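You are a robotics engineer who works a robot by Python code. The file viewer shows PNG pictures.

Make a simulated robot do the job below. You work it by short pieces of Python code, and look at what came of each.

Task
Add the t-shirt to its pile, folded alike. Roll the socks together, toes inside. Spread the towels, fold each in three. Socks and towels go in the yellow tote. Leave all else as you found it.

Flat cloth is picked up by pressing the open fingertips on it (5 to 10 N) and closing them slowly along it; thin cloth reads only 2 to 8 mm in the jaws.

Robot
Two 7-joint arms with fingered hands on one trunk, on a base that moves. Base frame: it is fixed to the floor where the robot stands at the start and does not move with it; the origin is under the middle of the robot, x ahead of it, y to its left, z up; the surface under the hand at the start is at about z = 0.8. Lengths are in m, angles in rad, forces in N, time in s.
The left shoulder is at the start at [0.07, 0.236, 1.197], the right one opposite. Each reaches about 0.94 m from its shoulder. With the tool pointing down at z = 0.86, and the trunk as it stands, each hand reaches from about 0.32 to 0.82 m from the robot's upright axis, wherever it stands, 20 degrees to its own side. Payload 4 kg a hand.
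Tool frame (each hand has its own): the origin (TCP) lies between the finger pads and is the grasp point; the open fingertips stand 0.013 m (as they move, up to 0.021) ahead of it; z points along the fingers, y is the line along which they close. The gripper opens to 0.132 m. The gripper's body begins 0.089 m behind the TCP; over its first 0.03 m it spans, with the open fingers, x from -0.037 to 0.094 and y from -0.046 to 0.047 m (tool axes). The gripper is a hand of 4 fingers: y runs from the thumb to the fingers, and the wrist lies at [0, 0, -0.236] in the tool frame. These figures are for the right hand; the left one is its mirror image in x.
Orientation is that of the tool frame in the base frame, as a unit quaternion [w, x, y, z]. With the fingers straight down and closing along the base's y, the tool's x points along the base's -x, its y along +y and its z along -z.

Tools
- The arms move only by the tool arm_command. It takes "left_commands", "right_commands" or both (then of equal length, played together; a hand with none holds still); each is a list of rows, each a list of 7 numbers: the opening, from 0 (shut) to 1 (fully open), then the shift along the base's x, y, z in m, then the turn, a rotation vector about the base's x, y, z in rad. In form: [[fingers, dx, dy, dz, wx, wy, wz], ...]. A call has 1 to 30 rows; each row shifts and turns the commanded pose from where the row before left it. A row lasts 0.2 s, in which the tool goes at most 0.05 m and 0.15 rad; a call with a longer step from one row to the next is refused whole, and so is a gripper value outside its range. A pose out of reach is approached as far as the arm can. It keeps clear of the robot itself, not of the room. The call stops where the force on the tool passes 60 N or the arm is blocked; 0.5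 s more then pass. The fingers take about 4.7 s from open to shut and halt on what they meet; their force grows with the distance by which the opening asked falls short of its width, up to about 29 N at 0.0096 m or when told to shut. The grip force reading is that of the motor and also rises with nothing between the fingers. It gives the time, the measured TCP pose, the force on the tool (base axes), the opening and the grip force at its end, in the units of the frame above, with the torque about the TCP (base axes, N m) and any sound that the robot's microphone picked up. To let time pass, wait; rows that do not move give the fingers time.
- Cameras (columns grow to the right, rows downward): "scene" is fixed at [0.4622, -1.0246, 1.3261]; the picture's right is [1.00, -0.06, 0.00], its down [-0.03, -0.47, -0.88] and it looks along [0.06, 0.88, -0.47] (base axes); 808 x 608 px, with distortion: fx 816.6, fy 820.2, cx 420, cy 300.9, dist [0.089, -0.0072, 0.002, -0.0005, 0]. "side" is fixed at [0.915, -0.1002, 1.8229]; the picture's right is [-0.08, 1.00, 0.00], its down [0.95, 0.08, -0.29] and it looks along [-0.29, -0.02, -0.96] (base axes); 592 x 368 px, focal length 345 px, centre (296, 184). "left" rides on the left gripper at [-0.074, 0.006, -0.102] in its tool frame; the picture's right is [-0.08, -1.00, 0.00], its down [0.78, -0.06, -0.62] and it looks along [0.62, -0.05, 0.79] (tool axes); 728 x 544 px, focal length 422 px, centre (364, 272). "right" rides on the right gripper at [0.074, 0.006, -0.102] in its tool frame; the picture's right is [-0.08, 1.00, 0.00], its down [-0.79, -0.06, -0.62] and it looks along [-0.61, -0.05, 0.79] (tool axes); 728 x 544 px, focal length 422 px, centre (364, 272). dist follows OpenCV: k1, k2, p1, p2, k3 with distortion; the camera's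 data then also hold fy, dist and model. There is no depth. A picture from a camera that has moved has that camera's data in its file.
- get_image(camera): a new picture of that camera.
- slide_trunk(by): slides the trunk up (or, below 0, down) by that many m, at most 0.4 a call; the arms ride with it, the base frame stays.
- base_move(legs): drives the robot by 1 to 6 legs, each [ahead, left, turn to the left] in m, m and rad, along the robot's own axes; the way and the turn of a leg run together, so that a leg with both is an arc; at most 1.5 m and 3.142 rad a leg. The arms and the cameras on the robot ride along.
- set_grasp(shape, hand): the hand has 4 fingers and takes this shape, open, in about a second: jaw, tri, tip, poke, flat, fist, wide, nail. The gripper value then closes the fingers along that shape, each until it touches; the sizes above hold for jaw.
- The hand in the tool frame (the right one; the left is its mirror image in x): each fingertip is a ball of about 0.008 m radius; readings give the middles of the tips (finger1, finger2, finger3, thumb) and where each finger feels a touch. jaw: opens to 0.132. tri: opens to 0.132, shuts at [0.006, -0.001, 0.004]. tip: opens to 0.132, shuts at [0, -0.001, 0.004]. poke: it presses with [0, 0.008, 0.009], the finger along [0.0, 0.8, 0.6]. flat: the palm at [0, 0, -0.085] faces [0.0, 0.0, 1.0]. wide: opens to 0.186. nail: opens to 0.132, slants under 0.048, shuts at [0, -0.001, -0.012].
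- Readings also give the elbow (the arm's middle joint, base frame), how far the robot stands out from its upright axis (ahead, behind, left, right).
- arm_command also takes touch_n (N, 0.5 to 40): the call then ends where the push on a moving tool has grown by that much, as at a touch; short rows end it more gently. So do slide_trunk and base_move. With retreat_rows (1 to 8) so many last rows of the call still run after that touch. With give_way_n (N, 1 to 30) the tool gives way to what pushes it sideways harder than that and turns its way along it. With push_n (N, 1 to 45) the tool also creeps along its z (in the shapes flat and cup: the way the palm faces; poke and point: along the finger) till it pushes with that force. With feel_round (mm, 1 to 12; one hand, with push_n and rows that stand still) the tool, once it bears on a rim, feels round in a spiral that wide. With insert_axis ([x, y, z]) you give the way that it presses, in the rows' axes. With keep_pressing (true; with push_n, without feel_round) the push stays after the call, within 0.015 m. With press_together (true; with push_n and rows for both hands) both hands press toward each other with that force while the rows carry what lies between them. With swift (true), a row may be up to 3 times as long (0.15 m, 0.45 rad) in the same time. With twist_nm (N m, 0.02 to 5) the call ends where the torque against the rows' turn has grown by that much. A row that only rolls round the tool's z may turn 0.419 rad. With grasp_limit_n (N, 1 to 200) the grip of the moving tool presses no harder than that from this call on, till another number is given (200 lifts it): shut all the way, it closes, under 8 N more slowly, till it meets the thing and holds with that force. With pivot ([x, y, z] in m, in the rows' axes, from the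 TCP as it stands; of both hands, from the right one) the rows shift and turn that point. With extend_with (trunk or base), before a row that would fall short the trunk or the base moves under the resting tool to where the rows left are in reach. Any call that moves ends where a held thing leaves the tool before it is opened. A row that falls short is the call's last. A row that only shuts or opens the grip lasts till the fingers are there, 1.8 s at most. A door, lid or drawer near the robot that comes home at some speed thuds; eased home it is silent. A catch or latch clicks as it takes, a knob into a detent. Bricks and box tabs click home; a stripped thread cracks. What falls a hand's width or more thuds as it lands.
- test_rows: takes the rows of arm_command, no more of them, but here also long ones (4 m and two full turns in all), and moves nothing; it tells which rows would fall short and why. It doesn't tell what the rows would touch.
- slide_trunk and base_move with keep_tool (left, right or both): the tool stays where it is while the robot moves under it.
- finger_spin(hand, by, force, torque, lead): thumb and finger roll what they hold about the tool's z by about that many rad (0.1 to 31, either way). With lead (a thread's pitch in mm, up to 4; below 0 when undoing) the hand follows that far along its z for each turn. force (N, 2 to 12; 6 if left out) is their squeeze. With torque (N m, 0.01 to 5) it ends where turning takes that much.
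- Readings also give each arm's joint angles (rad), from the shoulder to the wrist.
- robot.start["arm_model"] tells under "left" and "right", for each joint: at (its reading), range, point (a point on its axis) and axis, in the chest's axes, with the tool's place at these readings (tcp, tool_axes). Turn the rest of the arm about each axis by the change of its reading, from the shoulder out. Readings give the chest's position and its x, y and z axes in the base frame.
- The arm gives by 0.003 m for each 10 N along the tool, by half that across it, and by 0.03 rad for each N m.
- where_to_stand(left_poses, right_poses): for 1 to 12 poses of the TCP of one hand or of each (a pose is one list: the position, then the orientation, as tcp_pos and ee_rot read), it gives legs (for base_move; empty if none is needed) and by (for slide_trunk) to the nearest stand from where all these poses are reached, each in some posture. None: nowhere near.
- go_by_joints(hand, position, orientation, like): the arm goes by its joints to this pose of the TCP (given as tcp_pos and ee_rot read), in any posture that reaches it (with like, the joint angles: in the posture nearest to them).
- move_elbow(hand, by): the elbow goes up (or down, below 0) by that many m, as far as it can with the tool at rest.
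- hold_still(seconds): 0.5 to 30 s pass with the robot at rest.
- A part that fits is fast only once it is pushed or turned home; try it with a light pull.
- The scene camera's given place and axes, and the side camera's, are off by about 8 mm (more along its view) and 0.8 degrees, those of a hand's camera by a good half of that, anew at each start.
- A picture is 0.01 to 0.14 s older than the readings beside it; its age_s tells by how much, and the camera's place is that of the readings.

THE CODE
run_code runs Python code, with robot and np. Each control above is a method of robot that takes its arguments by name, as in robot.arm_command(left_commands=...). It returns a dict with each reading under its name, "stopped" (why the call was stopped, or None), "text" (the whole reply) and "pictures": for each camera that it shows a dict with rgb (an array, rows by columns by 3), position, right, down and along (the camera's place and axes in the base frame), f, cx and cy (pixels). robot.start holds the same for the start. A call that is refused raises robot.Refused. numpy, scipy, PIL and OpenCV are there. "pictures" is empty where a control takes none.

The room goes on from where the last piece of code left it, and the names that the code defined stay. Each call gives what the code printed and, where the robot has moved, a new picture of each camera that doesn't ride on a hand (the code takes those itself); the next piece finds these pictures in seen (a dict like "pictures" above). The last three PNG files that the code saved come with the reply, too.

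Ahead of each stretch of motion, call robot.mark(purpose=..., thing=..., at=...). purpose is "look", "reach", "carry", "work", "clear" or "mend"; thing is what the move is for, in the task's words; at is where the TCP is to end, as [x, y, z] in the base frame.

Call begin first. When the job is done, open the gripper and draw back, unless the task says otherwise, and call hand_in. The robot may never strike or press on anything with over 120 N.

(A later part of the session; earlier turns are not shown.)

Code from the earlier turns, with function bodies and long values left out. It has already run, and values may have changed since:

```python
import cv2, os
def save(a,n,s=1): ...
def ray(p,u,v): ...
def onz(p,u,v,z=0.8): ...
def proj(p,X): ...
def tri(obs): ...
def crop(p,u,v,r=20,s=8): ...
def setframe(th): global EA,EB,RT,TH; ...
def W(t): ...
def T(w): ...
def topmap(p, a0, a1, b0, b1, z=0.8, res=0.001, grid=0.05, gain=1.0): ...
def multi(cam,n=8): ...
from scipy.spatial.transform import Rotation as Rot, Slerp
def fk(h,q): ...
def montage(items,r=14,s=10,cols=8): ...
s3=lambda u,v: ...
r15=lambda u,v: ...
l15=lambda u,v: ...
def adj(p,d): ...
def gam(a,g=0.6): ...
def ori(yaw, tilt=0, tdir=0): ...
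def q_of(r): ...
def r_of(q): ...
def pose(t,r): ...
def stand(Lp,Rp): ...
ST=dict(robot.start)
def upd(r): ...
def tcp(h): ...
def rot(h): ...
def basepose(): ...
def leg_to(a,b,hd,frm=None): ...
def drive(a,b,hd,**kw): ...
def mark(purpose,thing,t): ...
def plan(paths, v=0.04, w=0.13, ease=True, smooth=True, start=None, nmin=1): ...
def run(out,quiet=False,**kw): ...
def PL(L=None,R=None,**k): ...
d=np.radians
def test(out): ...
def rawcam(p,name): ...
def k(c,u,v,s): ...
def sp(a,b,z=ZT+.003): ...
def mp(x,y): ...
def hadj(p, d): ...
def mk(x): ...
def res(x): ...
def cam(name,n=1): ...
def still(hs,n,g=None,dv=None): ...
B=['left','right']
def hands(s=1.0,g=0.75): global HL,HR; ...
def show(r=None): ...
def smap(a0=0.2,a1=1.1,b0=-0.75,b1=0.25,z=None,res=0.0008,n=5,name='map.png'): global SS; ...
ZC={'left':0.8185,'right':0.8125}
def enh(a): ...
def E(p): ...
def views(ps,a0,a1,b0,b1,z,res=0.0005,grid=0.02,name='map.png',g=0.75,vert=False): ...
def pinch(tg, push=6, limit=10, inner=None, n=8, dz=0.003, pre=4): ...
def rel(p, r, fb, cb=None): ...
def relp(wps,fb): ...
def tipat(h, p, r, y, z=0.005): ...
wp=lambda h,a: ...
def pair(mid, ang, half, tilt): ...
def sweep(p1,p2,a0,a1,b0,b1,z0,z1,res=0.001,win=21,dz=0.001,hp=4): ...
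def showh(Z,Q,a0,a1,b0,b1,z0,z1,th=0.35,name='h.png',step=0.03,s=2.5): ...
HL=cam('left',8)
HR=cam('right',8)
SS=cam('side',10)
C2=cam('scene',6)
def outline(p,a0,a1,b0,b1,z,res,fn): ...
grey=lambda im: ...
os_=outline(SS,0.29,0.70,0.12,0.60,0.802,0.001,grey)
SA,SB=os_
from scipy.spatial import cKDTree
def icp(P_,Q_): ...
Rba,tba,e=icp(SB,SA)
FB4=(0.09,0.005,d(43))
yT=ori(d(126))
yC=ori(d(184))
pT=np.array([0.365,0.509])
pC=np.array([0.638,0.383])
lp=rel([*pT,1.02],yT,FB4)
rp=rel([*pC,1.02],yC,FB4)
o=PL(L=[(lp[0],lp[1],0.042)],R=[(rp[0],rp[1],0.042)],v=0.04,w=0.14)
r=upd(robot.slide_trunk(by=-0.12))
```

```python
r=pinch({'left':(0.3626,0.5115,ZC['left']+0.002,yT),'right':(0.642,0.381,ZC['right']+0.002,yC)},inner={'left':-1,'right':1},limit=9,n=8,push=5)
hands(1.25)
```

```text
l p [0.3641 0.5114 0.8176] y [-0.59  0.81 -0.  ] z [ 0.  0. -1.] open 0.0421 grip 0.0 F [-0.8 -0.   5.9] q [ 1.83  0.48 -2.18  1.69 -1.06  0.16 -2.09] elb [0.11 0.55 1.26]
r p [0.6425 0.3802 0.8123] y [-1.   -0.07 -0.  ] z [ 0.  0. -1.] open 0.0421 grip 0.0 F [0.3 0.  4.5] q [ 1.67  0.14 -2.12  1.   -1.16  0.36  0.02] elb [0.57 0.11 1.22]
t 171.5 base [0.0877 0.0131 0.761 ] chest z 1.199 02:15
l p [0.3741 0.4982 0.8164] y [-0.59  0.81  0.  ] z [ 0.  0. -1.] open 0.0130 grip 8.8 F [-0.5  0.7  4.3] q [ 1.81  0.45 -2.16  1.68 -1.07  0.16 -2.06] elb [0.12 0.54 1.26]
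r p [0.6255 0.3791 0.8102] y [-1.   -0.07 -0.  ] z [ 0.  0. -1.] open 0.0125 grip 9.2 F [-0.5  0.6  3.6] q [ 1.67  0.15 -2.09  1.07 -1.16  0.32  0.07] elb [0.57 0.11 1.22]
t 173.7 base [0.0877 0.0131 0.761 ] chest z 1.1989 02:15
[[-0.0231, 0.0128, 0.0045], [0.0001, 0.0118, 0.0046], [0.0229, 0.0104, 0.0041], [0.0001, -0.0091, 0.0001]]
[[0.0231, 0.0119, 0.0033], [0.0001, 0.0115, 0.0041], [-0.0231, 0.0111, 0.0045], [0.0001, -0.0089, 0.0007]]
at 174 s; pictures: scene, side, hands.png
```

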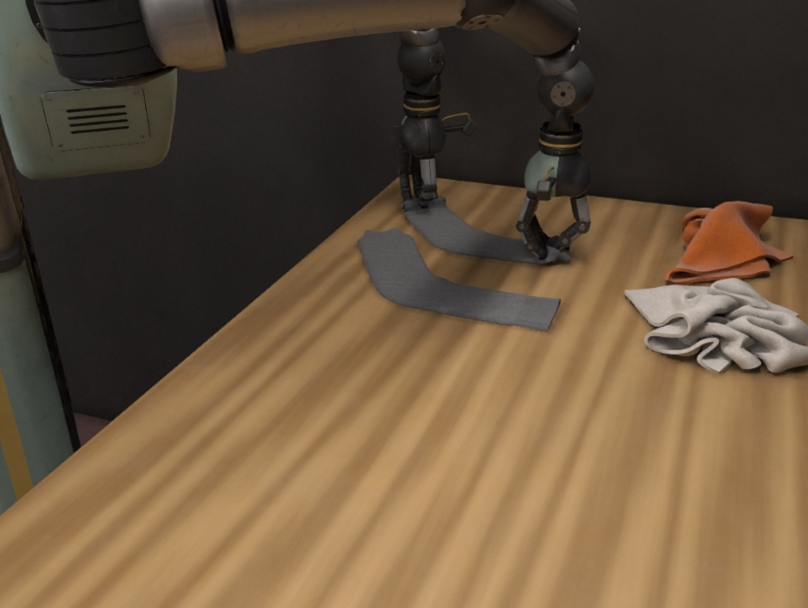

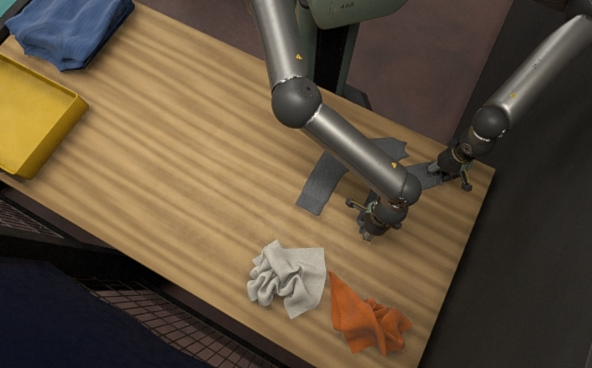

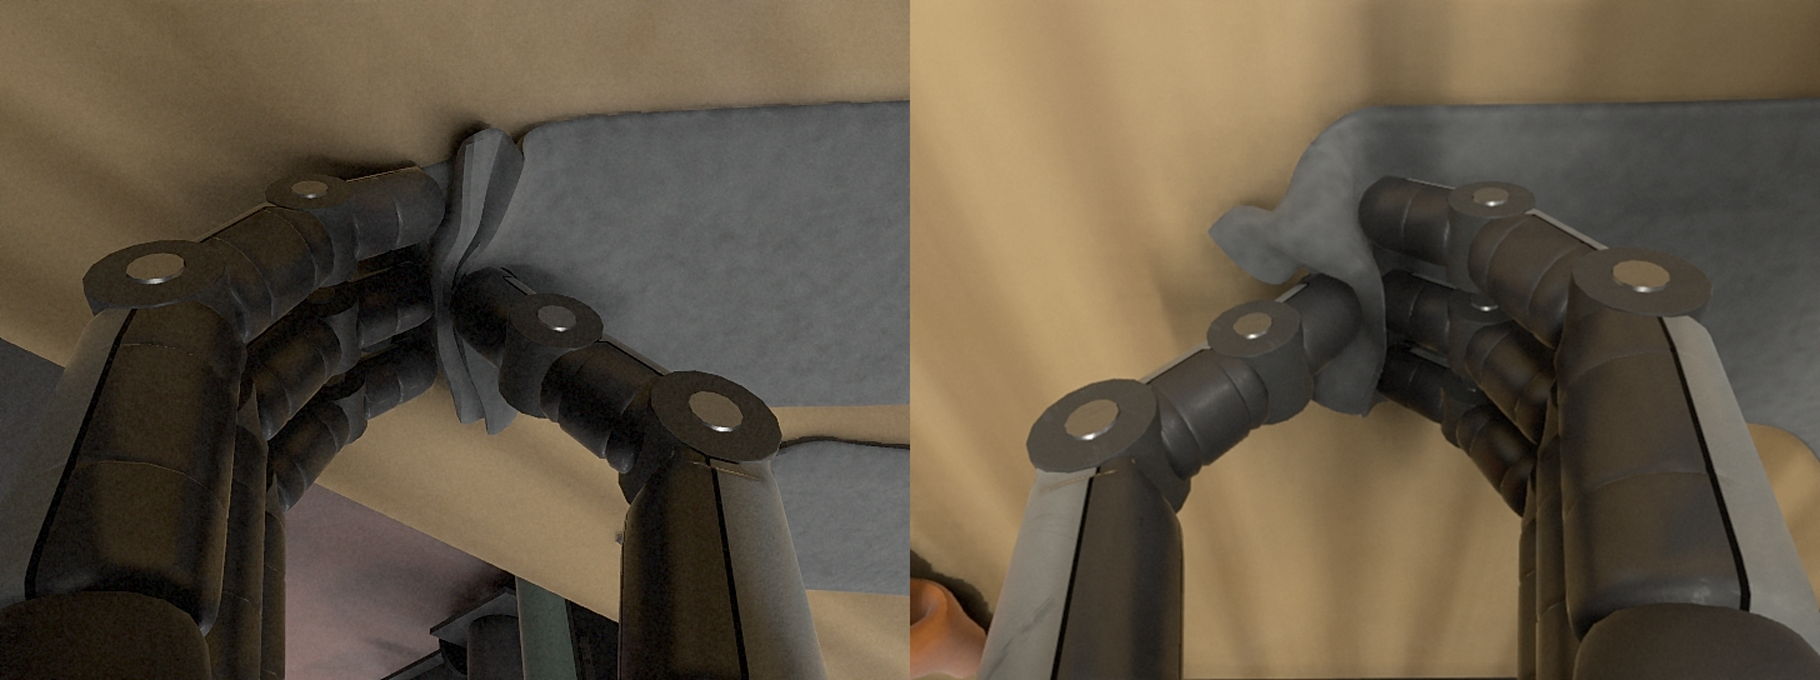

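```python
g0={h:tcp(h).copy() for h in B}
def BA(p): return Rba@np.array(p[:2])+tba
gL=BA(g0['left']);gR=BA(g0['right']);print(gL,gR)
Rz=Rot.from_rotvec([0,0,d(-3.94)]);yT2=Rz*yT;yC2=Rz*yC
mark('carry','socks',[*gL,0.825])
o=PL(L=[([*(g0['left'][:2]+[-0.005,-0.012]),0.87],yT),([*(g0['left'][:2]+[-0.012,-0.04]),0.93],yT),([*gL,0.955],yT2)],R=[([*(g0['right'][:2]+[-0.005,-0.012]),0.864],yC),([*(g0['right'][:2]+[-0.012,-0.04]),0.924],yC),([*gR,0.949],yC2)],v=0.025)
if test(o):
    run(o);hands(1.25)
    C2=cam('scene',4);save(gam(C2['rgb'][100:380,300:640],0.7),'c.png',4)
```

```text
[0.3777 0.3309] [0.6203 0.1948]
12 rows: every row is in reach
l p [0.3773 0.3304 0.9529] y [-0.53  0.85  0.  ] z [-0.01 -0.   -1.  ] open 0.0042 grip 8.8 F [ 0.1 -0.2 -0.1] q [ 2.03  0.29 -1.88  2.01 -1.23  0.34 -1.63] elb [0.15 0.5  1.34]
r p [0.6209 0.1946 0.9465] y [-1. -0.  0.] z [-0. -0. -1.] open 0.0000 grip 8.9 F [-0.   0.5  0.1] q [ 2.08  0.71 -2.09  1.88 -1.29  0.31  0.3 ] elb [ 0.62 -0.09  1.32]
t 177.9 base [0.0877 0.0131 0.761 ] chest z 1.1994 02:16
at 178 s; pictures: scene, side, hands.png, c.png
```

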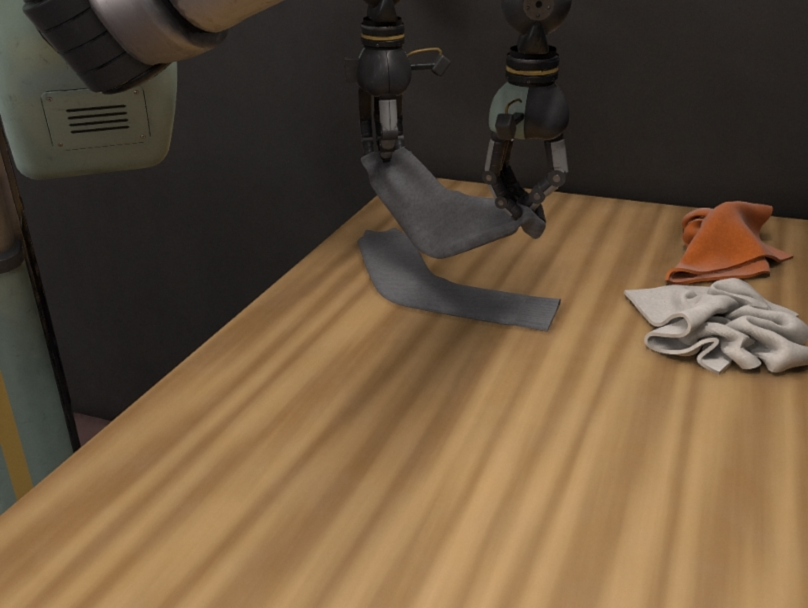

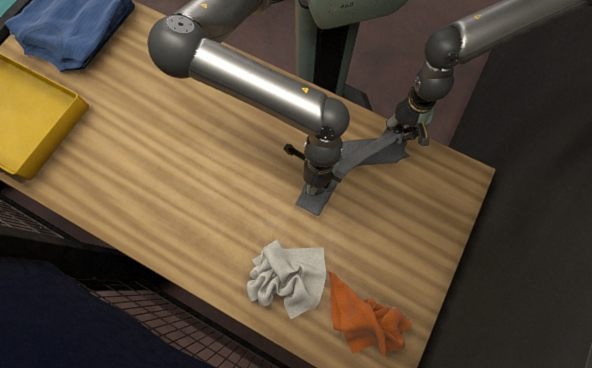

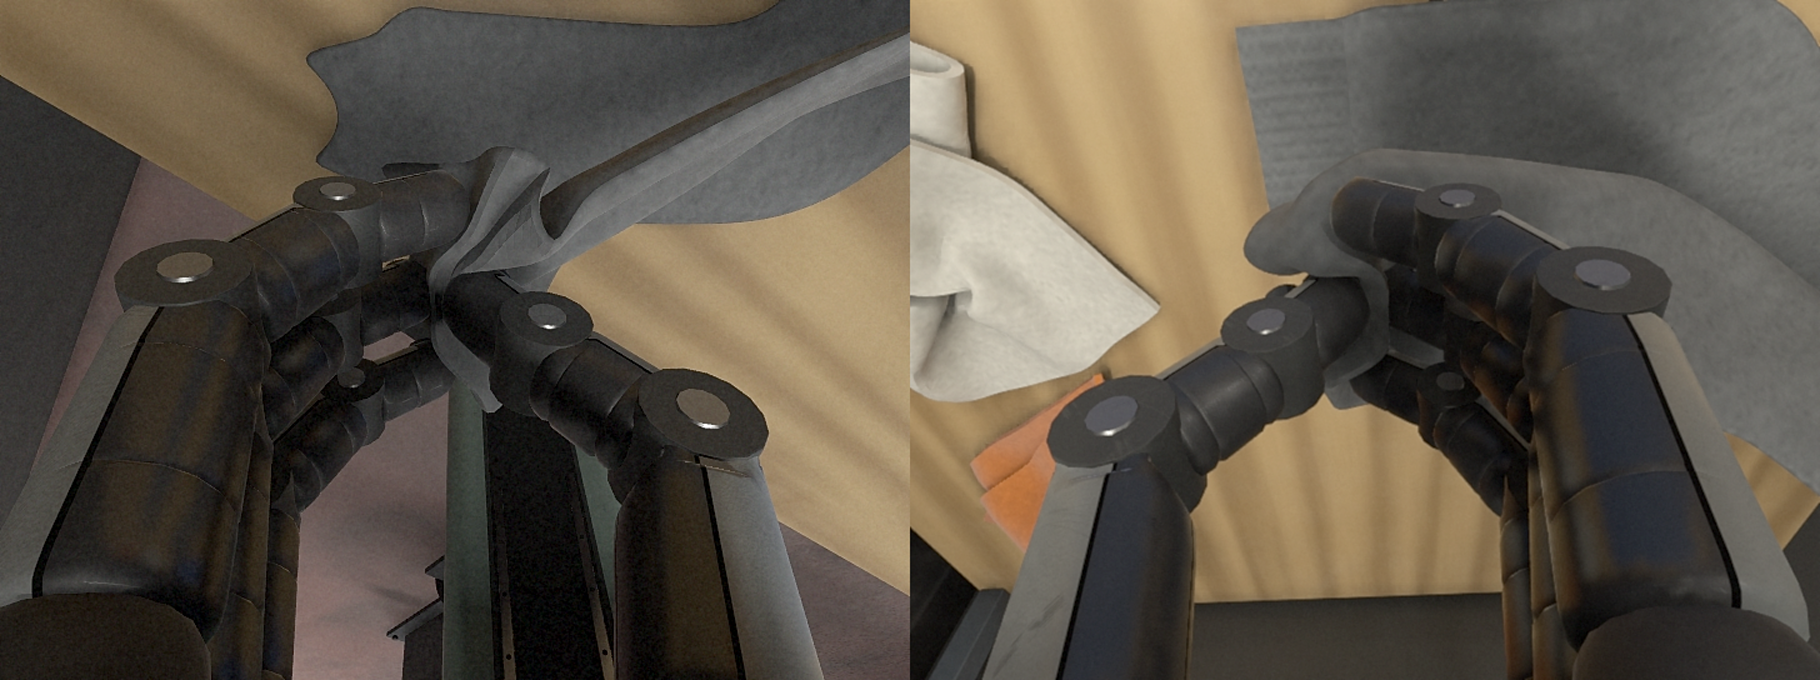

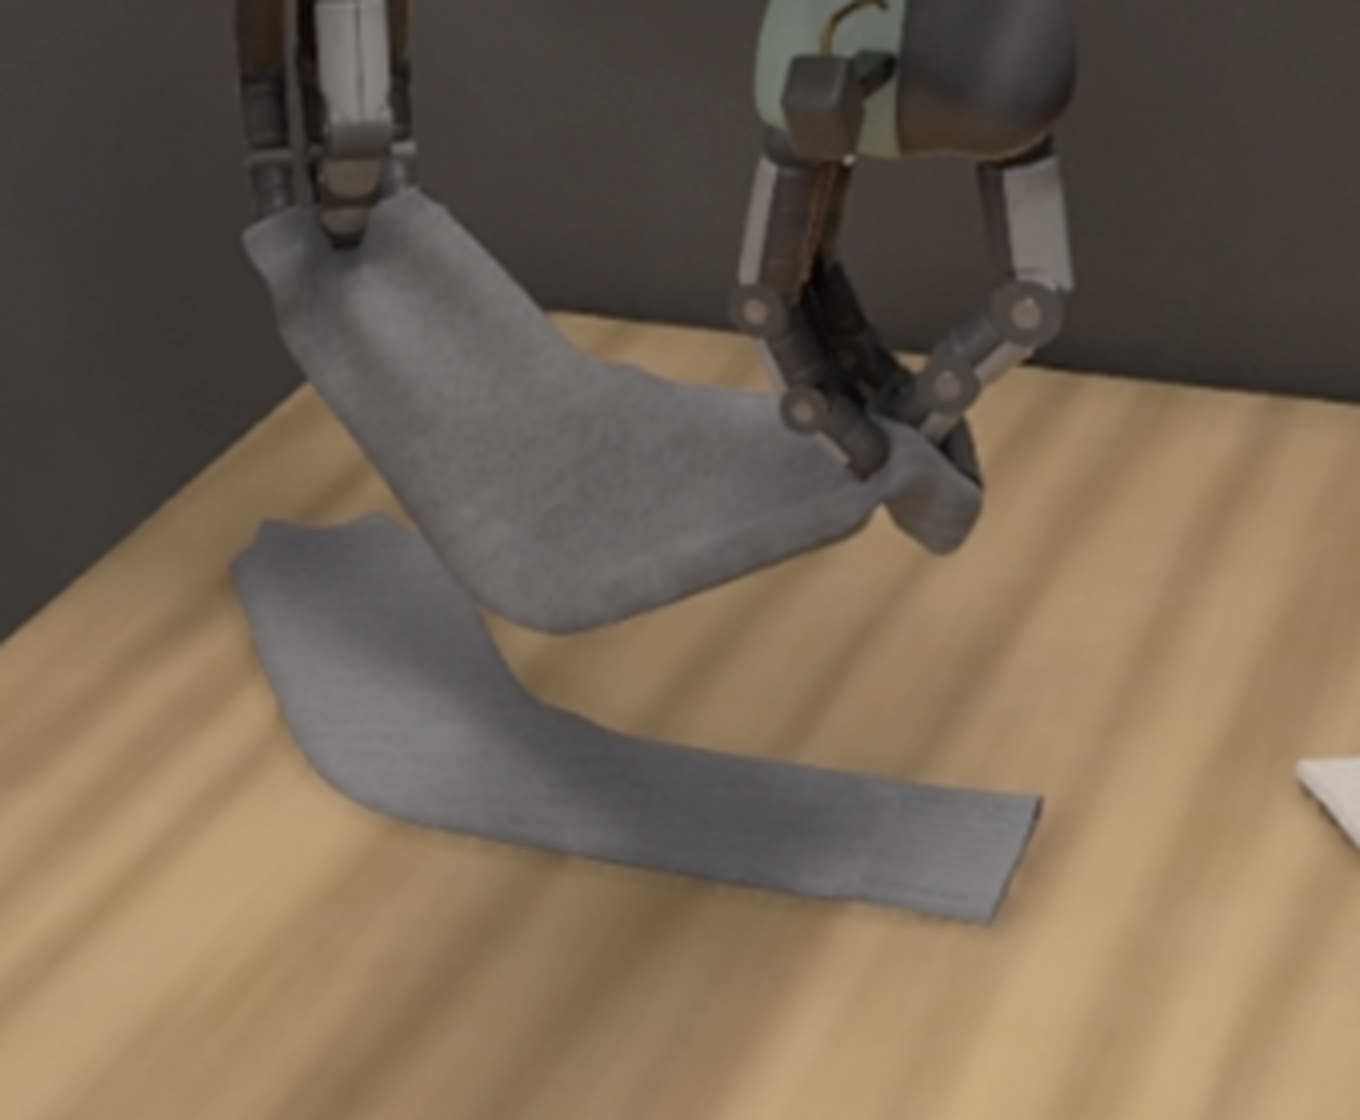

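```python
u=(gR-gL)/np.linalg.norm(gR-gL);nrm=np.array([u[1],-u[0]]);print(u,nrm)
dd=(SA-gL)@nrm;i=dd.argmax();print('heel',SA[i],dd[i],(SA[i]-gL)@u)
foot=gL+u*((SA[i]-gL)@u)
for ang in range(0,91,10):
    X=np.r_[foot+nrm*dd[i]*np.cos(d(ang)),0.935-dd[i]*np.sin(d(ang))];print(ang,X,proj(C2,W(X)))
```

```text
[ 0.8721 -0.4893] [-0.4893 -0.8721]
heel [0.453 0.164] 0.10871689999002339 0.1473659956004641
0 [0.453 0.164 0.935] [389.9643 205.4967]
10 [0.4538 0.1654 0.9161] [391.2926 218.9107]
20 [0.4562 0.1697 0.8978] [394.5278 231.0149]
30 [0.4601 0.1767 0.8806] [399.5004 241.4446]
40 [0.4654 0.1862 0.8651] [405.9884 249.919 ]
50 [0.472  0.1979 0.8517] [413.7328 256.2429]
60 [0.4796 0.2114 0.8408] [422.4525 260.3046]
70 [0.488  0.2264 0.8328] [431.8571 262.068 ]
80 [0.497  0.2424 0.8279] [441.658  261.5636]
90 [0.5062 0.2588 0.8263] [451.5759 258.8786]
at 178 s; pictures: none, as the robot has not moved
```

```python
pth=[(0.056,0.118),(0.054,0.088),(0.024,0.05),(0.0,0.006)]
o=PL(L=[([*(gL+nrm*k),0.821+z],yT2) for k,z in pth],R=[([*(gR+nrm*k),0.8155+z],yC2) for k,z in pth],v=0.018)
if test(o):
    run(o);hands(1.25)
    C2=cam('scene',4);save(gam(C2['rgb'][160:380,320:620],0.7),'c.png',4)
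    SS=cam('side',5);views([SS,C2],0.27,0.72,0.08,0.45,0.804,res=0.0006,grid=0.05)
```

```text
13 rows: every row is in reach
l p [0.3772 0.3309 0.8269] y [-0.53  0.85 -0.  ] z [ 0.01  0.   -1.  ] open 0.0042 grip 9.4 F [-0.  -0.2  0.2] q [ 1.81  0.23 -2.04  1.96 -1.1   0.06 -1.65] elb [0.19 0.5  1.27]
r p [0.6198 0.1953 0.8217] y [-1.  0. -0.] z [ 0.  0. -1.] open 0.0000 grip 8.7 F [0.4 0.3 0.3] q [ 1.85  0.68 -2.18  1.83 -1.09  0.1   0.3 ] elb [ 0.64 -0.06  1.26]
t 180.8 base [0.0877 0.0131 0.761 ] chest z 1.1989 02:17
at 181 s; pictures: scene, side, hands.png, c.png, map.png
```

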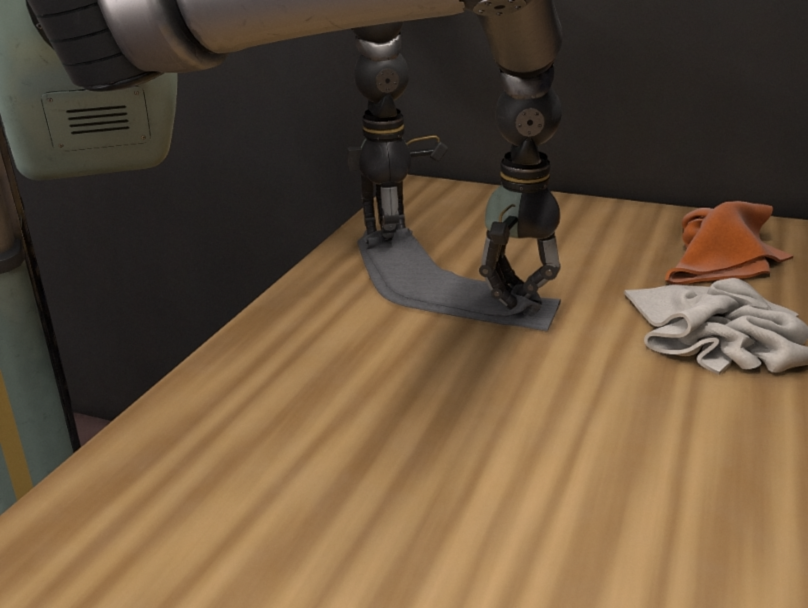

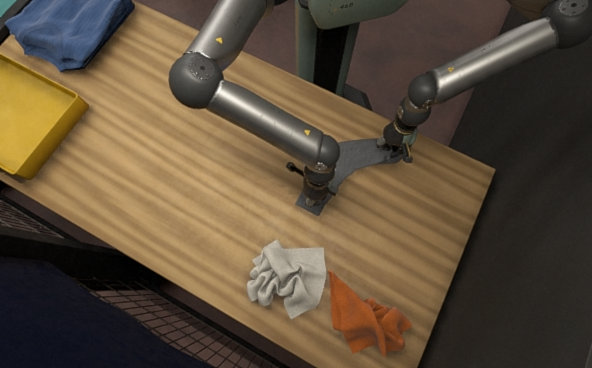

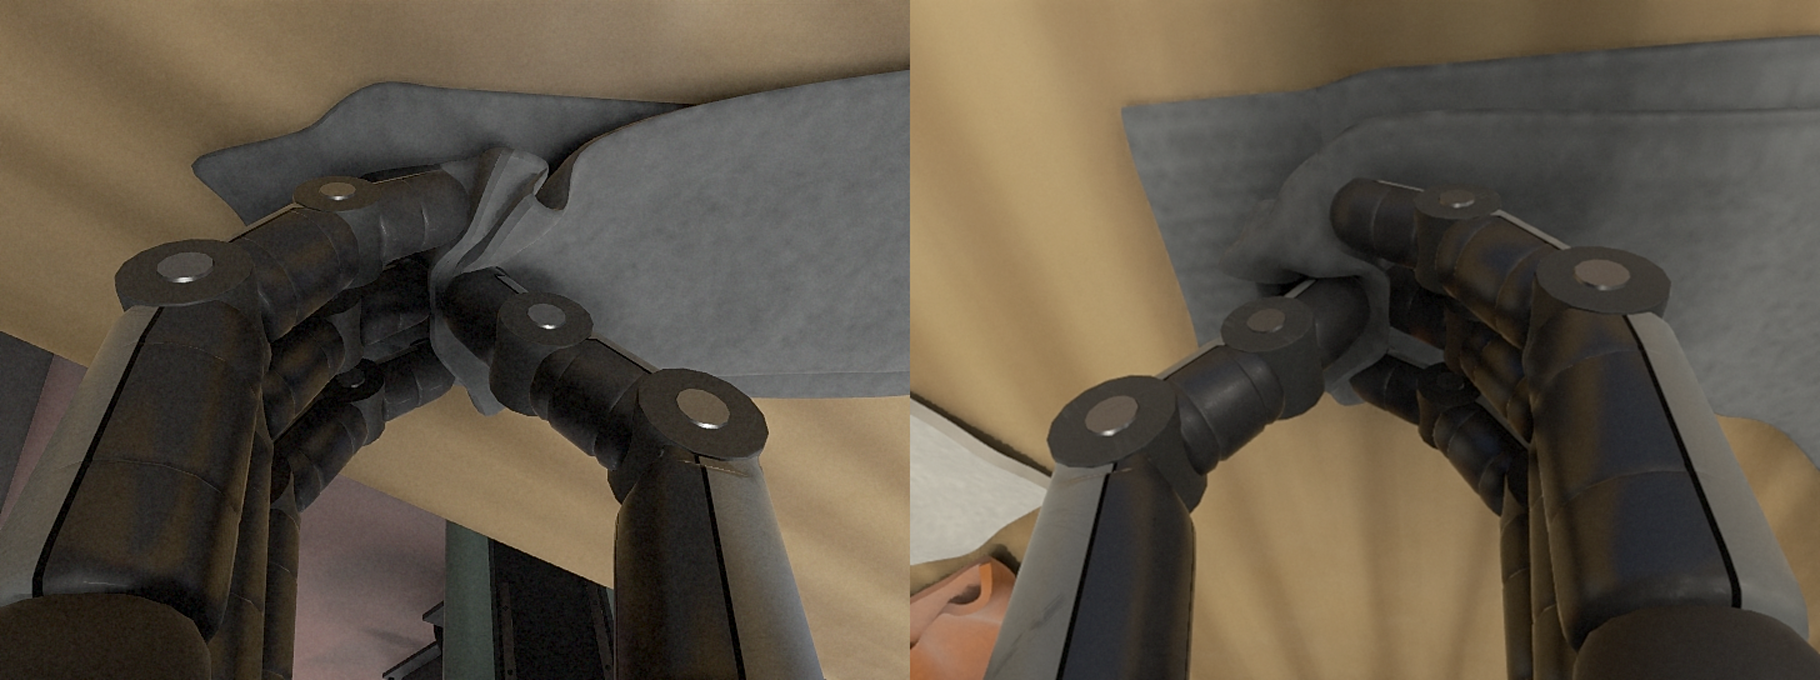

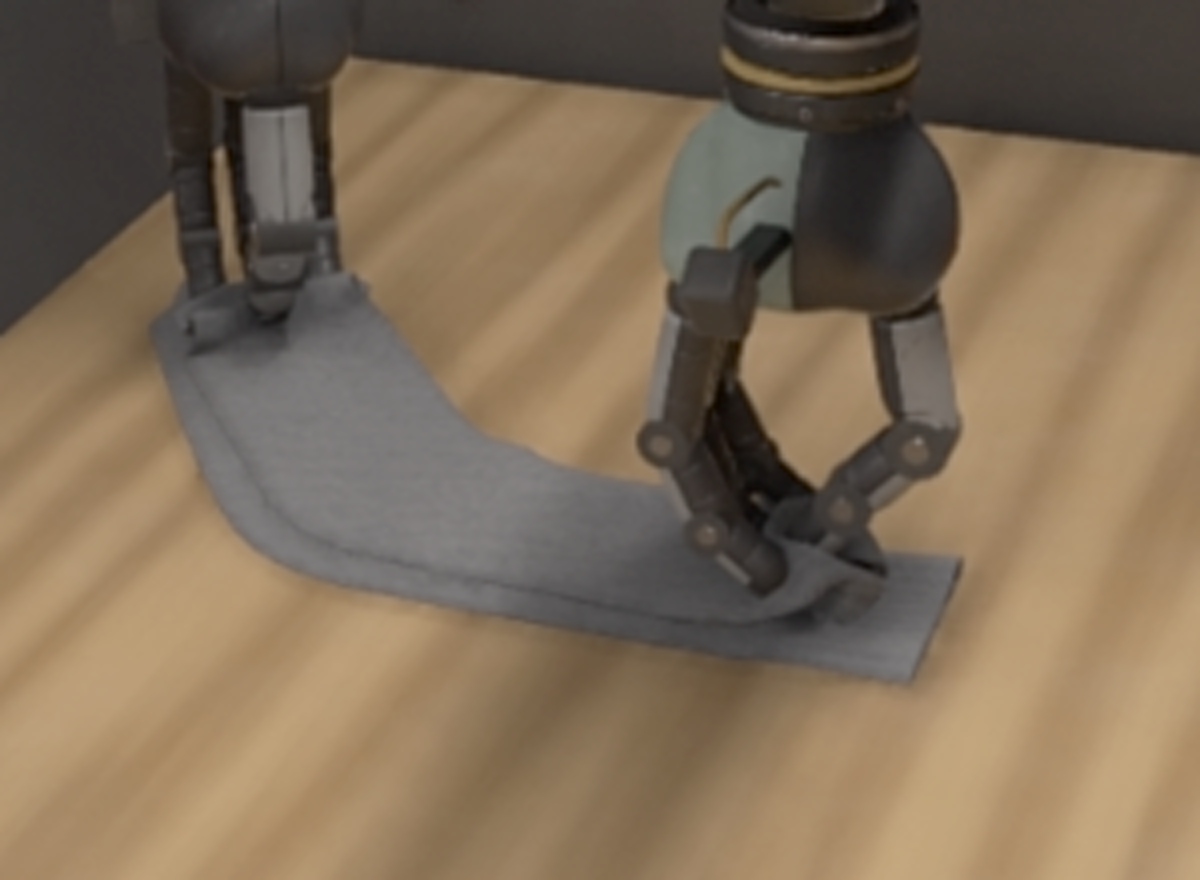

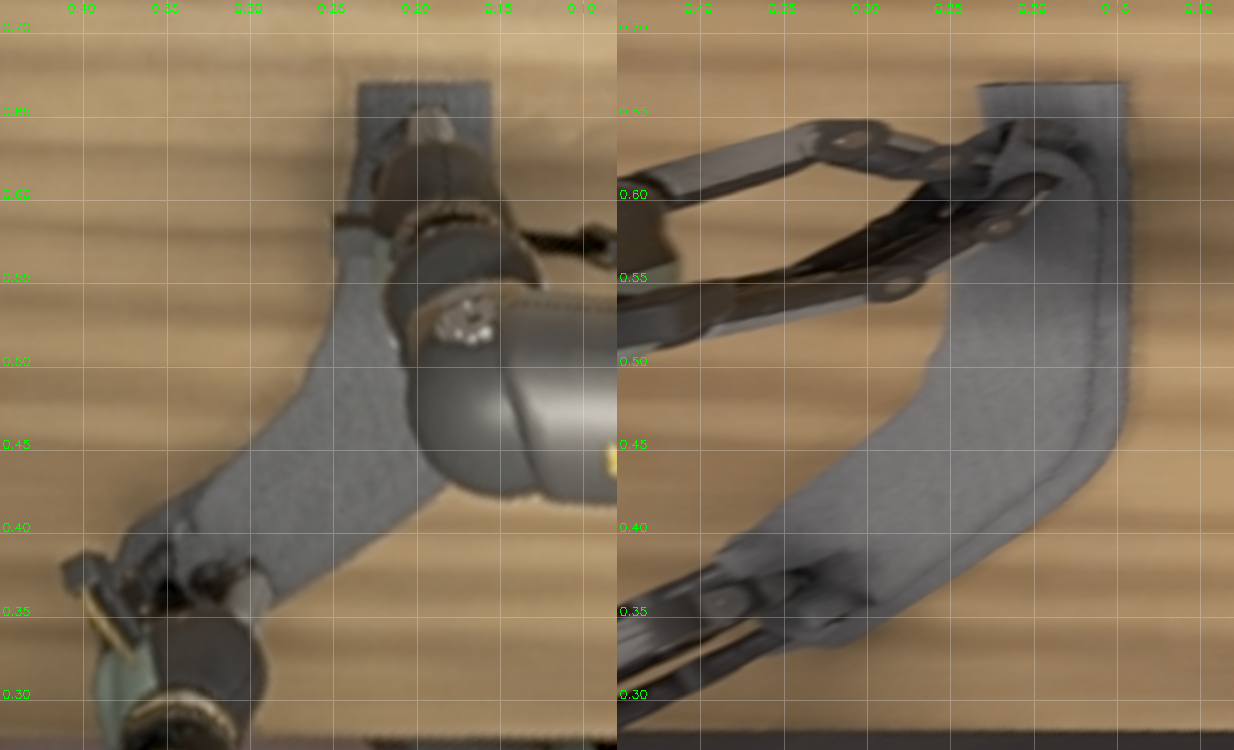

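```python
def ydir(h):
    y=RT.T@rot(h).as_matrix()[:,1];y[2]=0;return y/np.linalg.norm(y)
run(PL(L=[([*gL,0.821],yT2)],R=[([*gR,0.815],yC2)],v=0.006),quiet=True)
run(still(B,3),push_n=2.5)
r=run(still(B,9,g=0.044,dv={'left':ydir('left')*0.019,'right':-ydir('right')*0.019}),push_n=2.5)
hands(1.25)
```

```text
l p [0.3776 0.3312 0.8204] y [-0.53  0.85  0.  ] z [-0. -0. -1.] open 0.0042 grip 9.4 F [ 0.  -0.5  1.4] q [ 1.8   0.22 -2.05  1.94 -1.1   0.06 -1.66] elb [0.19 0.5  1.26]
r p [0.6204 0.195  0.8149] y [-1. -0.  0.] z [-0.  0. -1.] open 0.0000 grip 8.9 F [-0.1  0.4  1.3] q [ 1.84  0.67 -2.19  1.82 -1.08  0.09  0.29] elb [ 0.64 -0.06  1.26]
t 183.1 base [0.0877 0.0131 0.761 ] chest z 1.1989 02:18
l p [0.3676 0.3467 0.8193] y [-0.53  0.85  0.  ] z [-0. -0. -1.] open 0.0489 grip 8.6 F [-0.1 -0.4  1.3] q [ 1.8   0.28 -2.06  1.96 -1.09  0.05 -1.7 ] elb [0.18 0.51 1.26]
r p [0.6392 0.1949 0.8146] y [-1. -0.  0.] z [-0.  0. -1.] open 0.0476 grip 5.8 F [0.6 0.2 0.9] q [ 1.84  0.68 -2.19  1.77 -1.08  0.11  0.23] elb [ 0.64 -0.06  1.26]
t 185.6 base [0.0877 0.0131 0.761 ] chest z 1.1989 02:19
at 186 s; pictures: scene, side, hands.png
```

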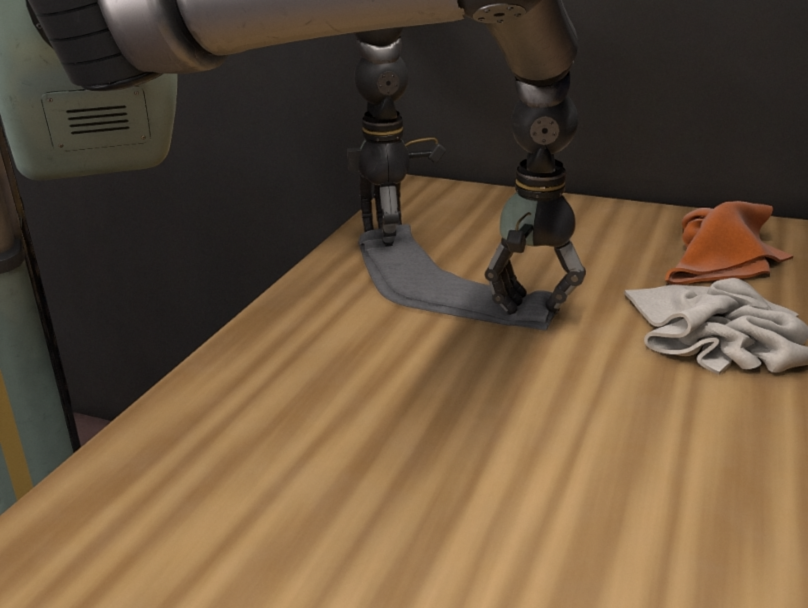

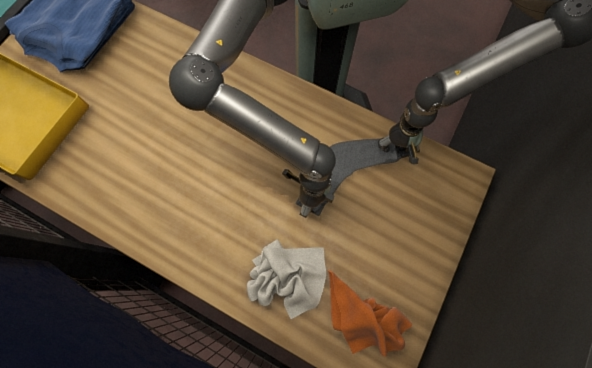

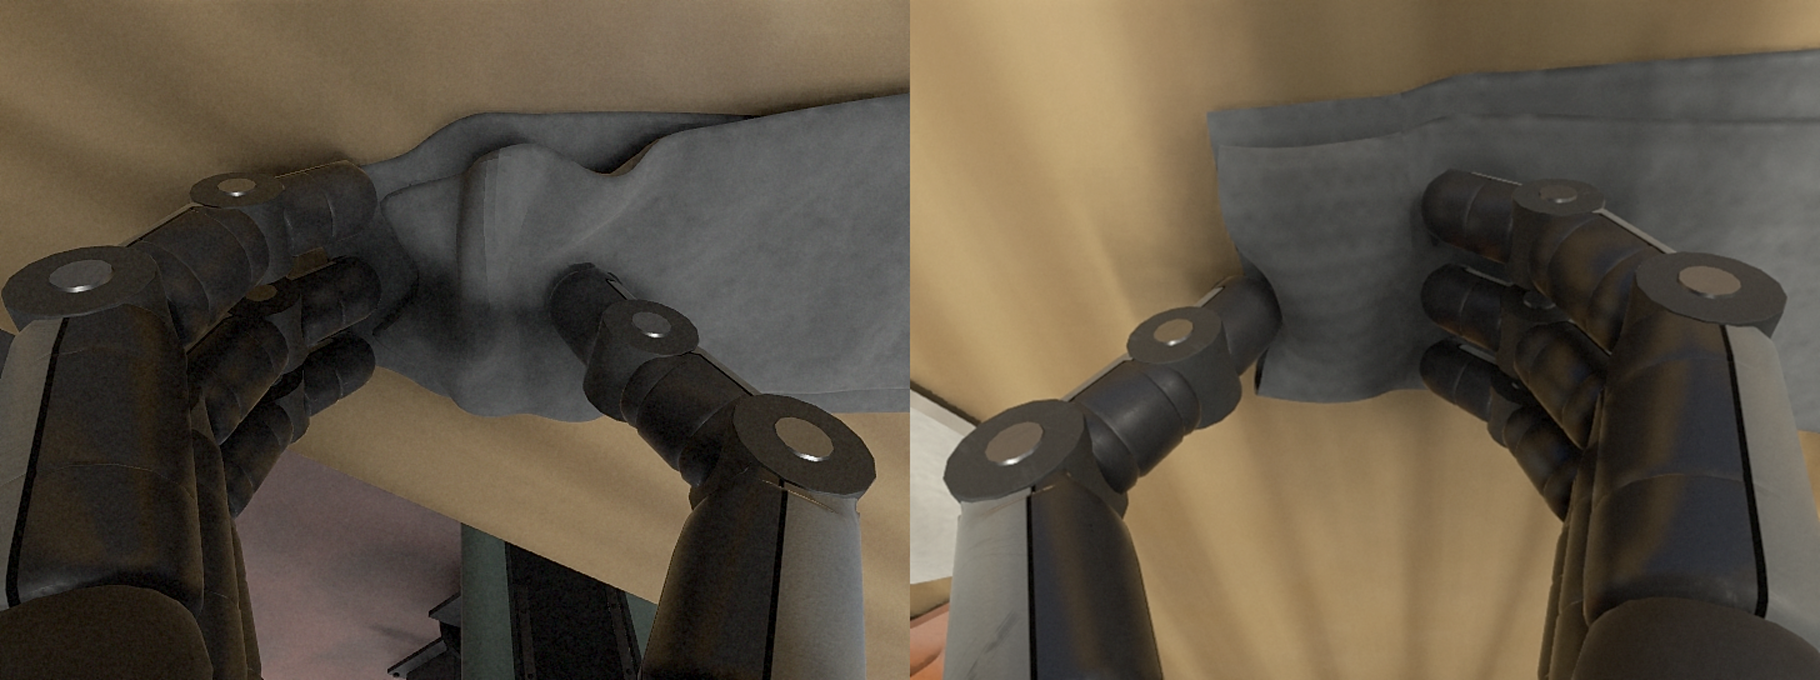

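```python
mark('clear','socks',[0.70,0.08,0.93])
run(PL(R=[([0.641,0.193,0.85],yC2,0.05),([0.70,0.08,0.93],yC2,0.05)],v=0.04),quiet=True)
mark('work','socks',[0.40,0.30,0.835])
run(still(['left'],2),push_n=5,quiet=True)
r=run(still(['left'],8,g=0,dv=-ydir('left')*0.02),push_n=5,grasp_limit_n=8)
print(ST['left_fingertips'])
def lv(h='left',g=0.55,s=2.2,name='l.png'):
    global HL,HR
    p=cam(h,4)
    if h=='left':HL=p
    else:HR=p
    save(gam(p['rgb'][0:440,90:690],g),name,s)
lv()
```

```text
l p [0.3787 0.3305 0.8169] y [-0.53  0.85  0.  ] z [-0. -0. -1.] open 0.0146 grip 8.1 F [-0.7 -0.4  4.4] q [ 1.78  0.22 -2.05  1.93 -1.1   0.05 -1.67] elb [0.19 0.5  1.26]
r p [0.6997 0.0796 0.929 ] y [-1.    0.01  0.  ] z [-0. -0. -1.] open 0.0502 grip 0.1 F [ 0.2 -0.   0. ] q [ 2.16  1.01 -2.23  1.87 -1.35  0.24 -0.02] elb [ 0.63 -0.19  1.3 ]
t 191.1 base [0.0877 0.0131 0.761 ] chest z 1.1993 02:20
[[-0.024, 0.0113, 0.0045], [-0.0002, 0.0109, 0.0041], [0.0229, 0.0124, 0.0048], [-0.0001, -0.0109, 0.0009]]
at 191 s; pictures: scene, side, l.png
```

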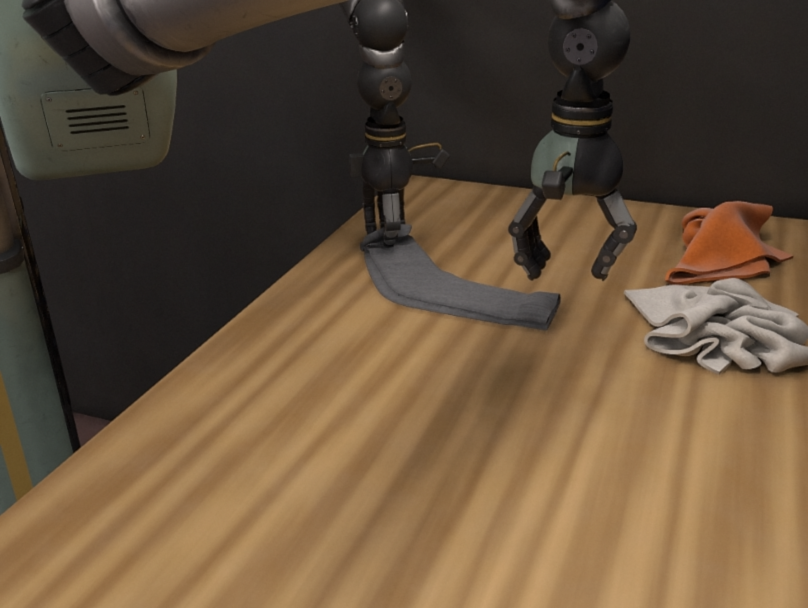

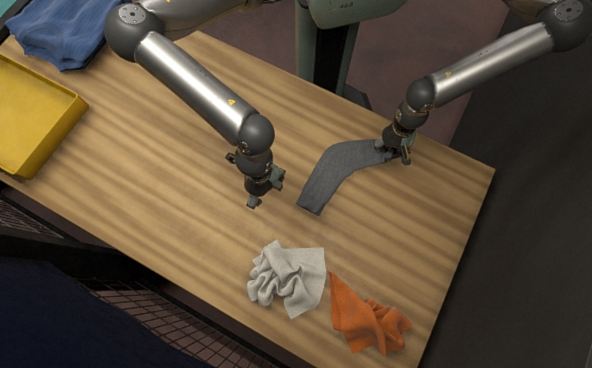

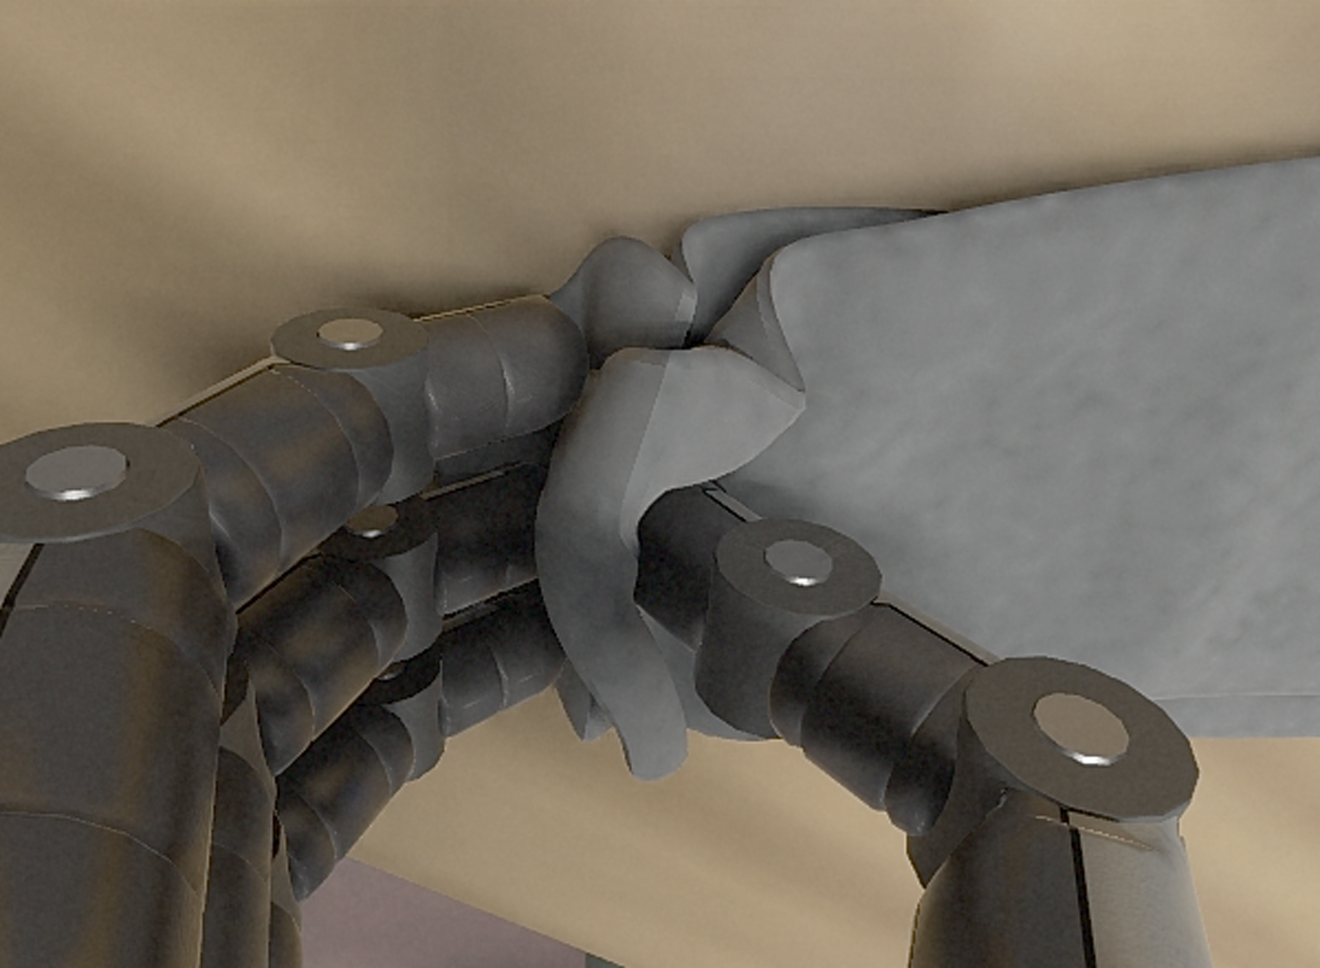

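```python
def ro(phi,t): return ori(phi+np.pi,t,phi+np.pi)
def fv(phi): return np.array([np.cos(phi),np.sin(phi),0])
ph=d(-58);f=fv(ph);p0=tcp('left').copy()
def at(s,z): return np.r_[(p0+f*s)[:2],z]
for tl in (55,48,40,32):
    o=PL(L=[(at(0.008,0.832),ro(ph,d(tl*0.35))),(at(0.022,0.841),ro(ph,d(tl*0.75))),(at(0.034,0.840),ro(ph,d(tl)))],v=0.012,w=0.12)
    if test(o): break
print(tl);run(o);lv()
C2=cam('scene',4);save(gam(C2['rgb'][160:340,320:560],0.6),'c.png',5)
```

```text
9 rows: left hand would fall short: row 6, 7, 8, 9 (row 6: the arm would meet the robot's body; short by 0.005 m and 0.105 rad; no clear posture reaches the last pose from here; it does with the base 0.0 m ahead and -0.2 to the left; it does with the tool turned by [-0.524, -0.07, 0.0] rad about the base axes; with extend_with the robot looks for a place from which the rows are in reach)
8 rows: left hand would fall short: row 6, 7, 8 (row 6: the arm would meet the robot's body; short by 0.005 m and 0.105 rad; no clear posture reaches the last pose from here; it does with the base -0.141 m ahead and -0.141 to the left; it does with the tool turned by [-0.524, -0.07, 0.0] rad about the base axes; with extend_with the robot looks for a place from which the rows are in reach)
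7 rows: left hand would fall short: row 6, 7 (row 6: the arm would meet the robot's body; short by 0.007 m and 0.105 rad; the last pose is in reach with the trunk moved by 0.2 m; with extend_with the robot looks for a place from which the rows are in reach)
6 rows: left hand would fall short: row 6 (row 6: the arm would meet the robot's body; short by 0.004 m and 0.035 rad; the last pose is in reach with the trunk moved by 0.2 m; with extend_with the robot looks for a place from which the rows are in reach)
32
  > left hand out of reach, approached as far as the arm can: row 6 (row 6: the arm would meet the robot's body; short by 0.004 m and 0.035 rad)
l p [0.3945 0.3049 0.8392] y [-0.46  0.74  0.49] z [-0.26  0.42 -0.87] open 0.0086 grip 7.8 F [0.2 0.4 0.2] q [ 1.91 -0.39 -2.19  1.61 -1.35  0.36 -1.51] elb [0.3  0.32 1.29]
r p [0.6996 0.0806 0.9295] y [-1.    0.01  0.  ] z [-0. -0. -1.] open 0.0502 grip 0.1 F [0.4 0.3 0. ] q [ 2.16  1.01 -2.23  1.88 -1.35  0.24 -0.02] elb [ 0.62 -0.19  1.3 ]
t 193.0 base [0.0877 0.0131 0.761 ] chest z 1.1996 02:20
at 193 s; pictures: scene, side, l.png, c.png
```

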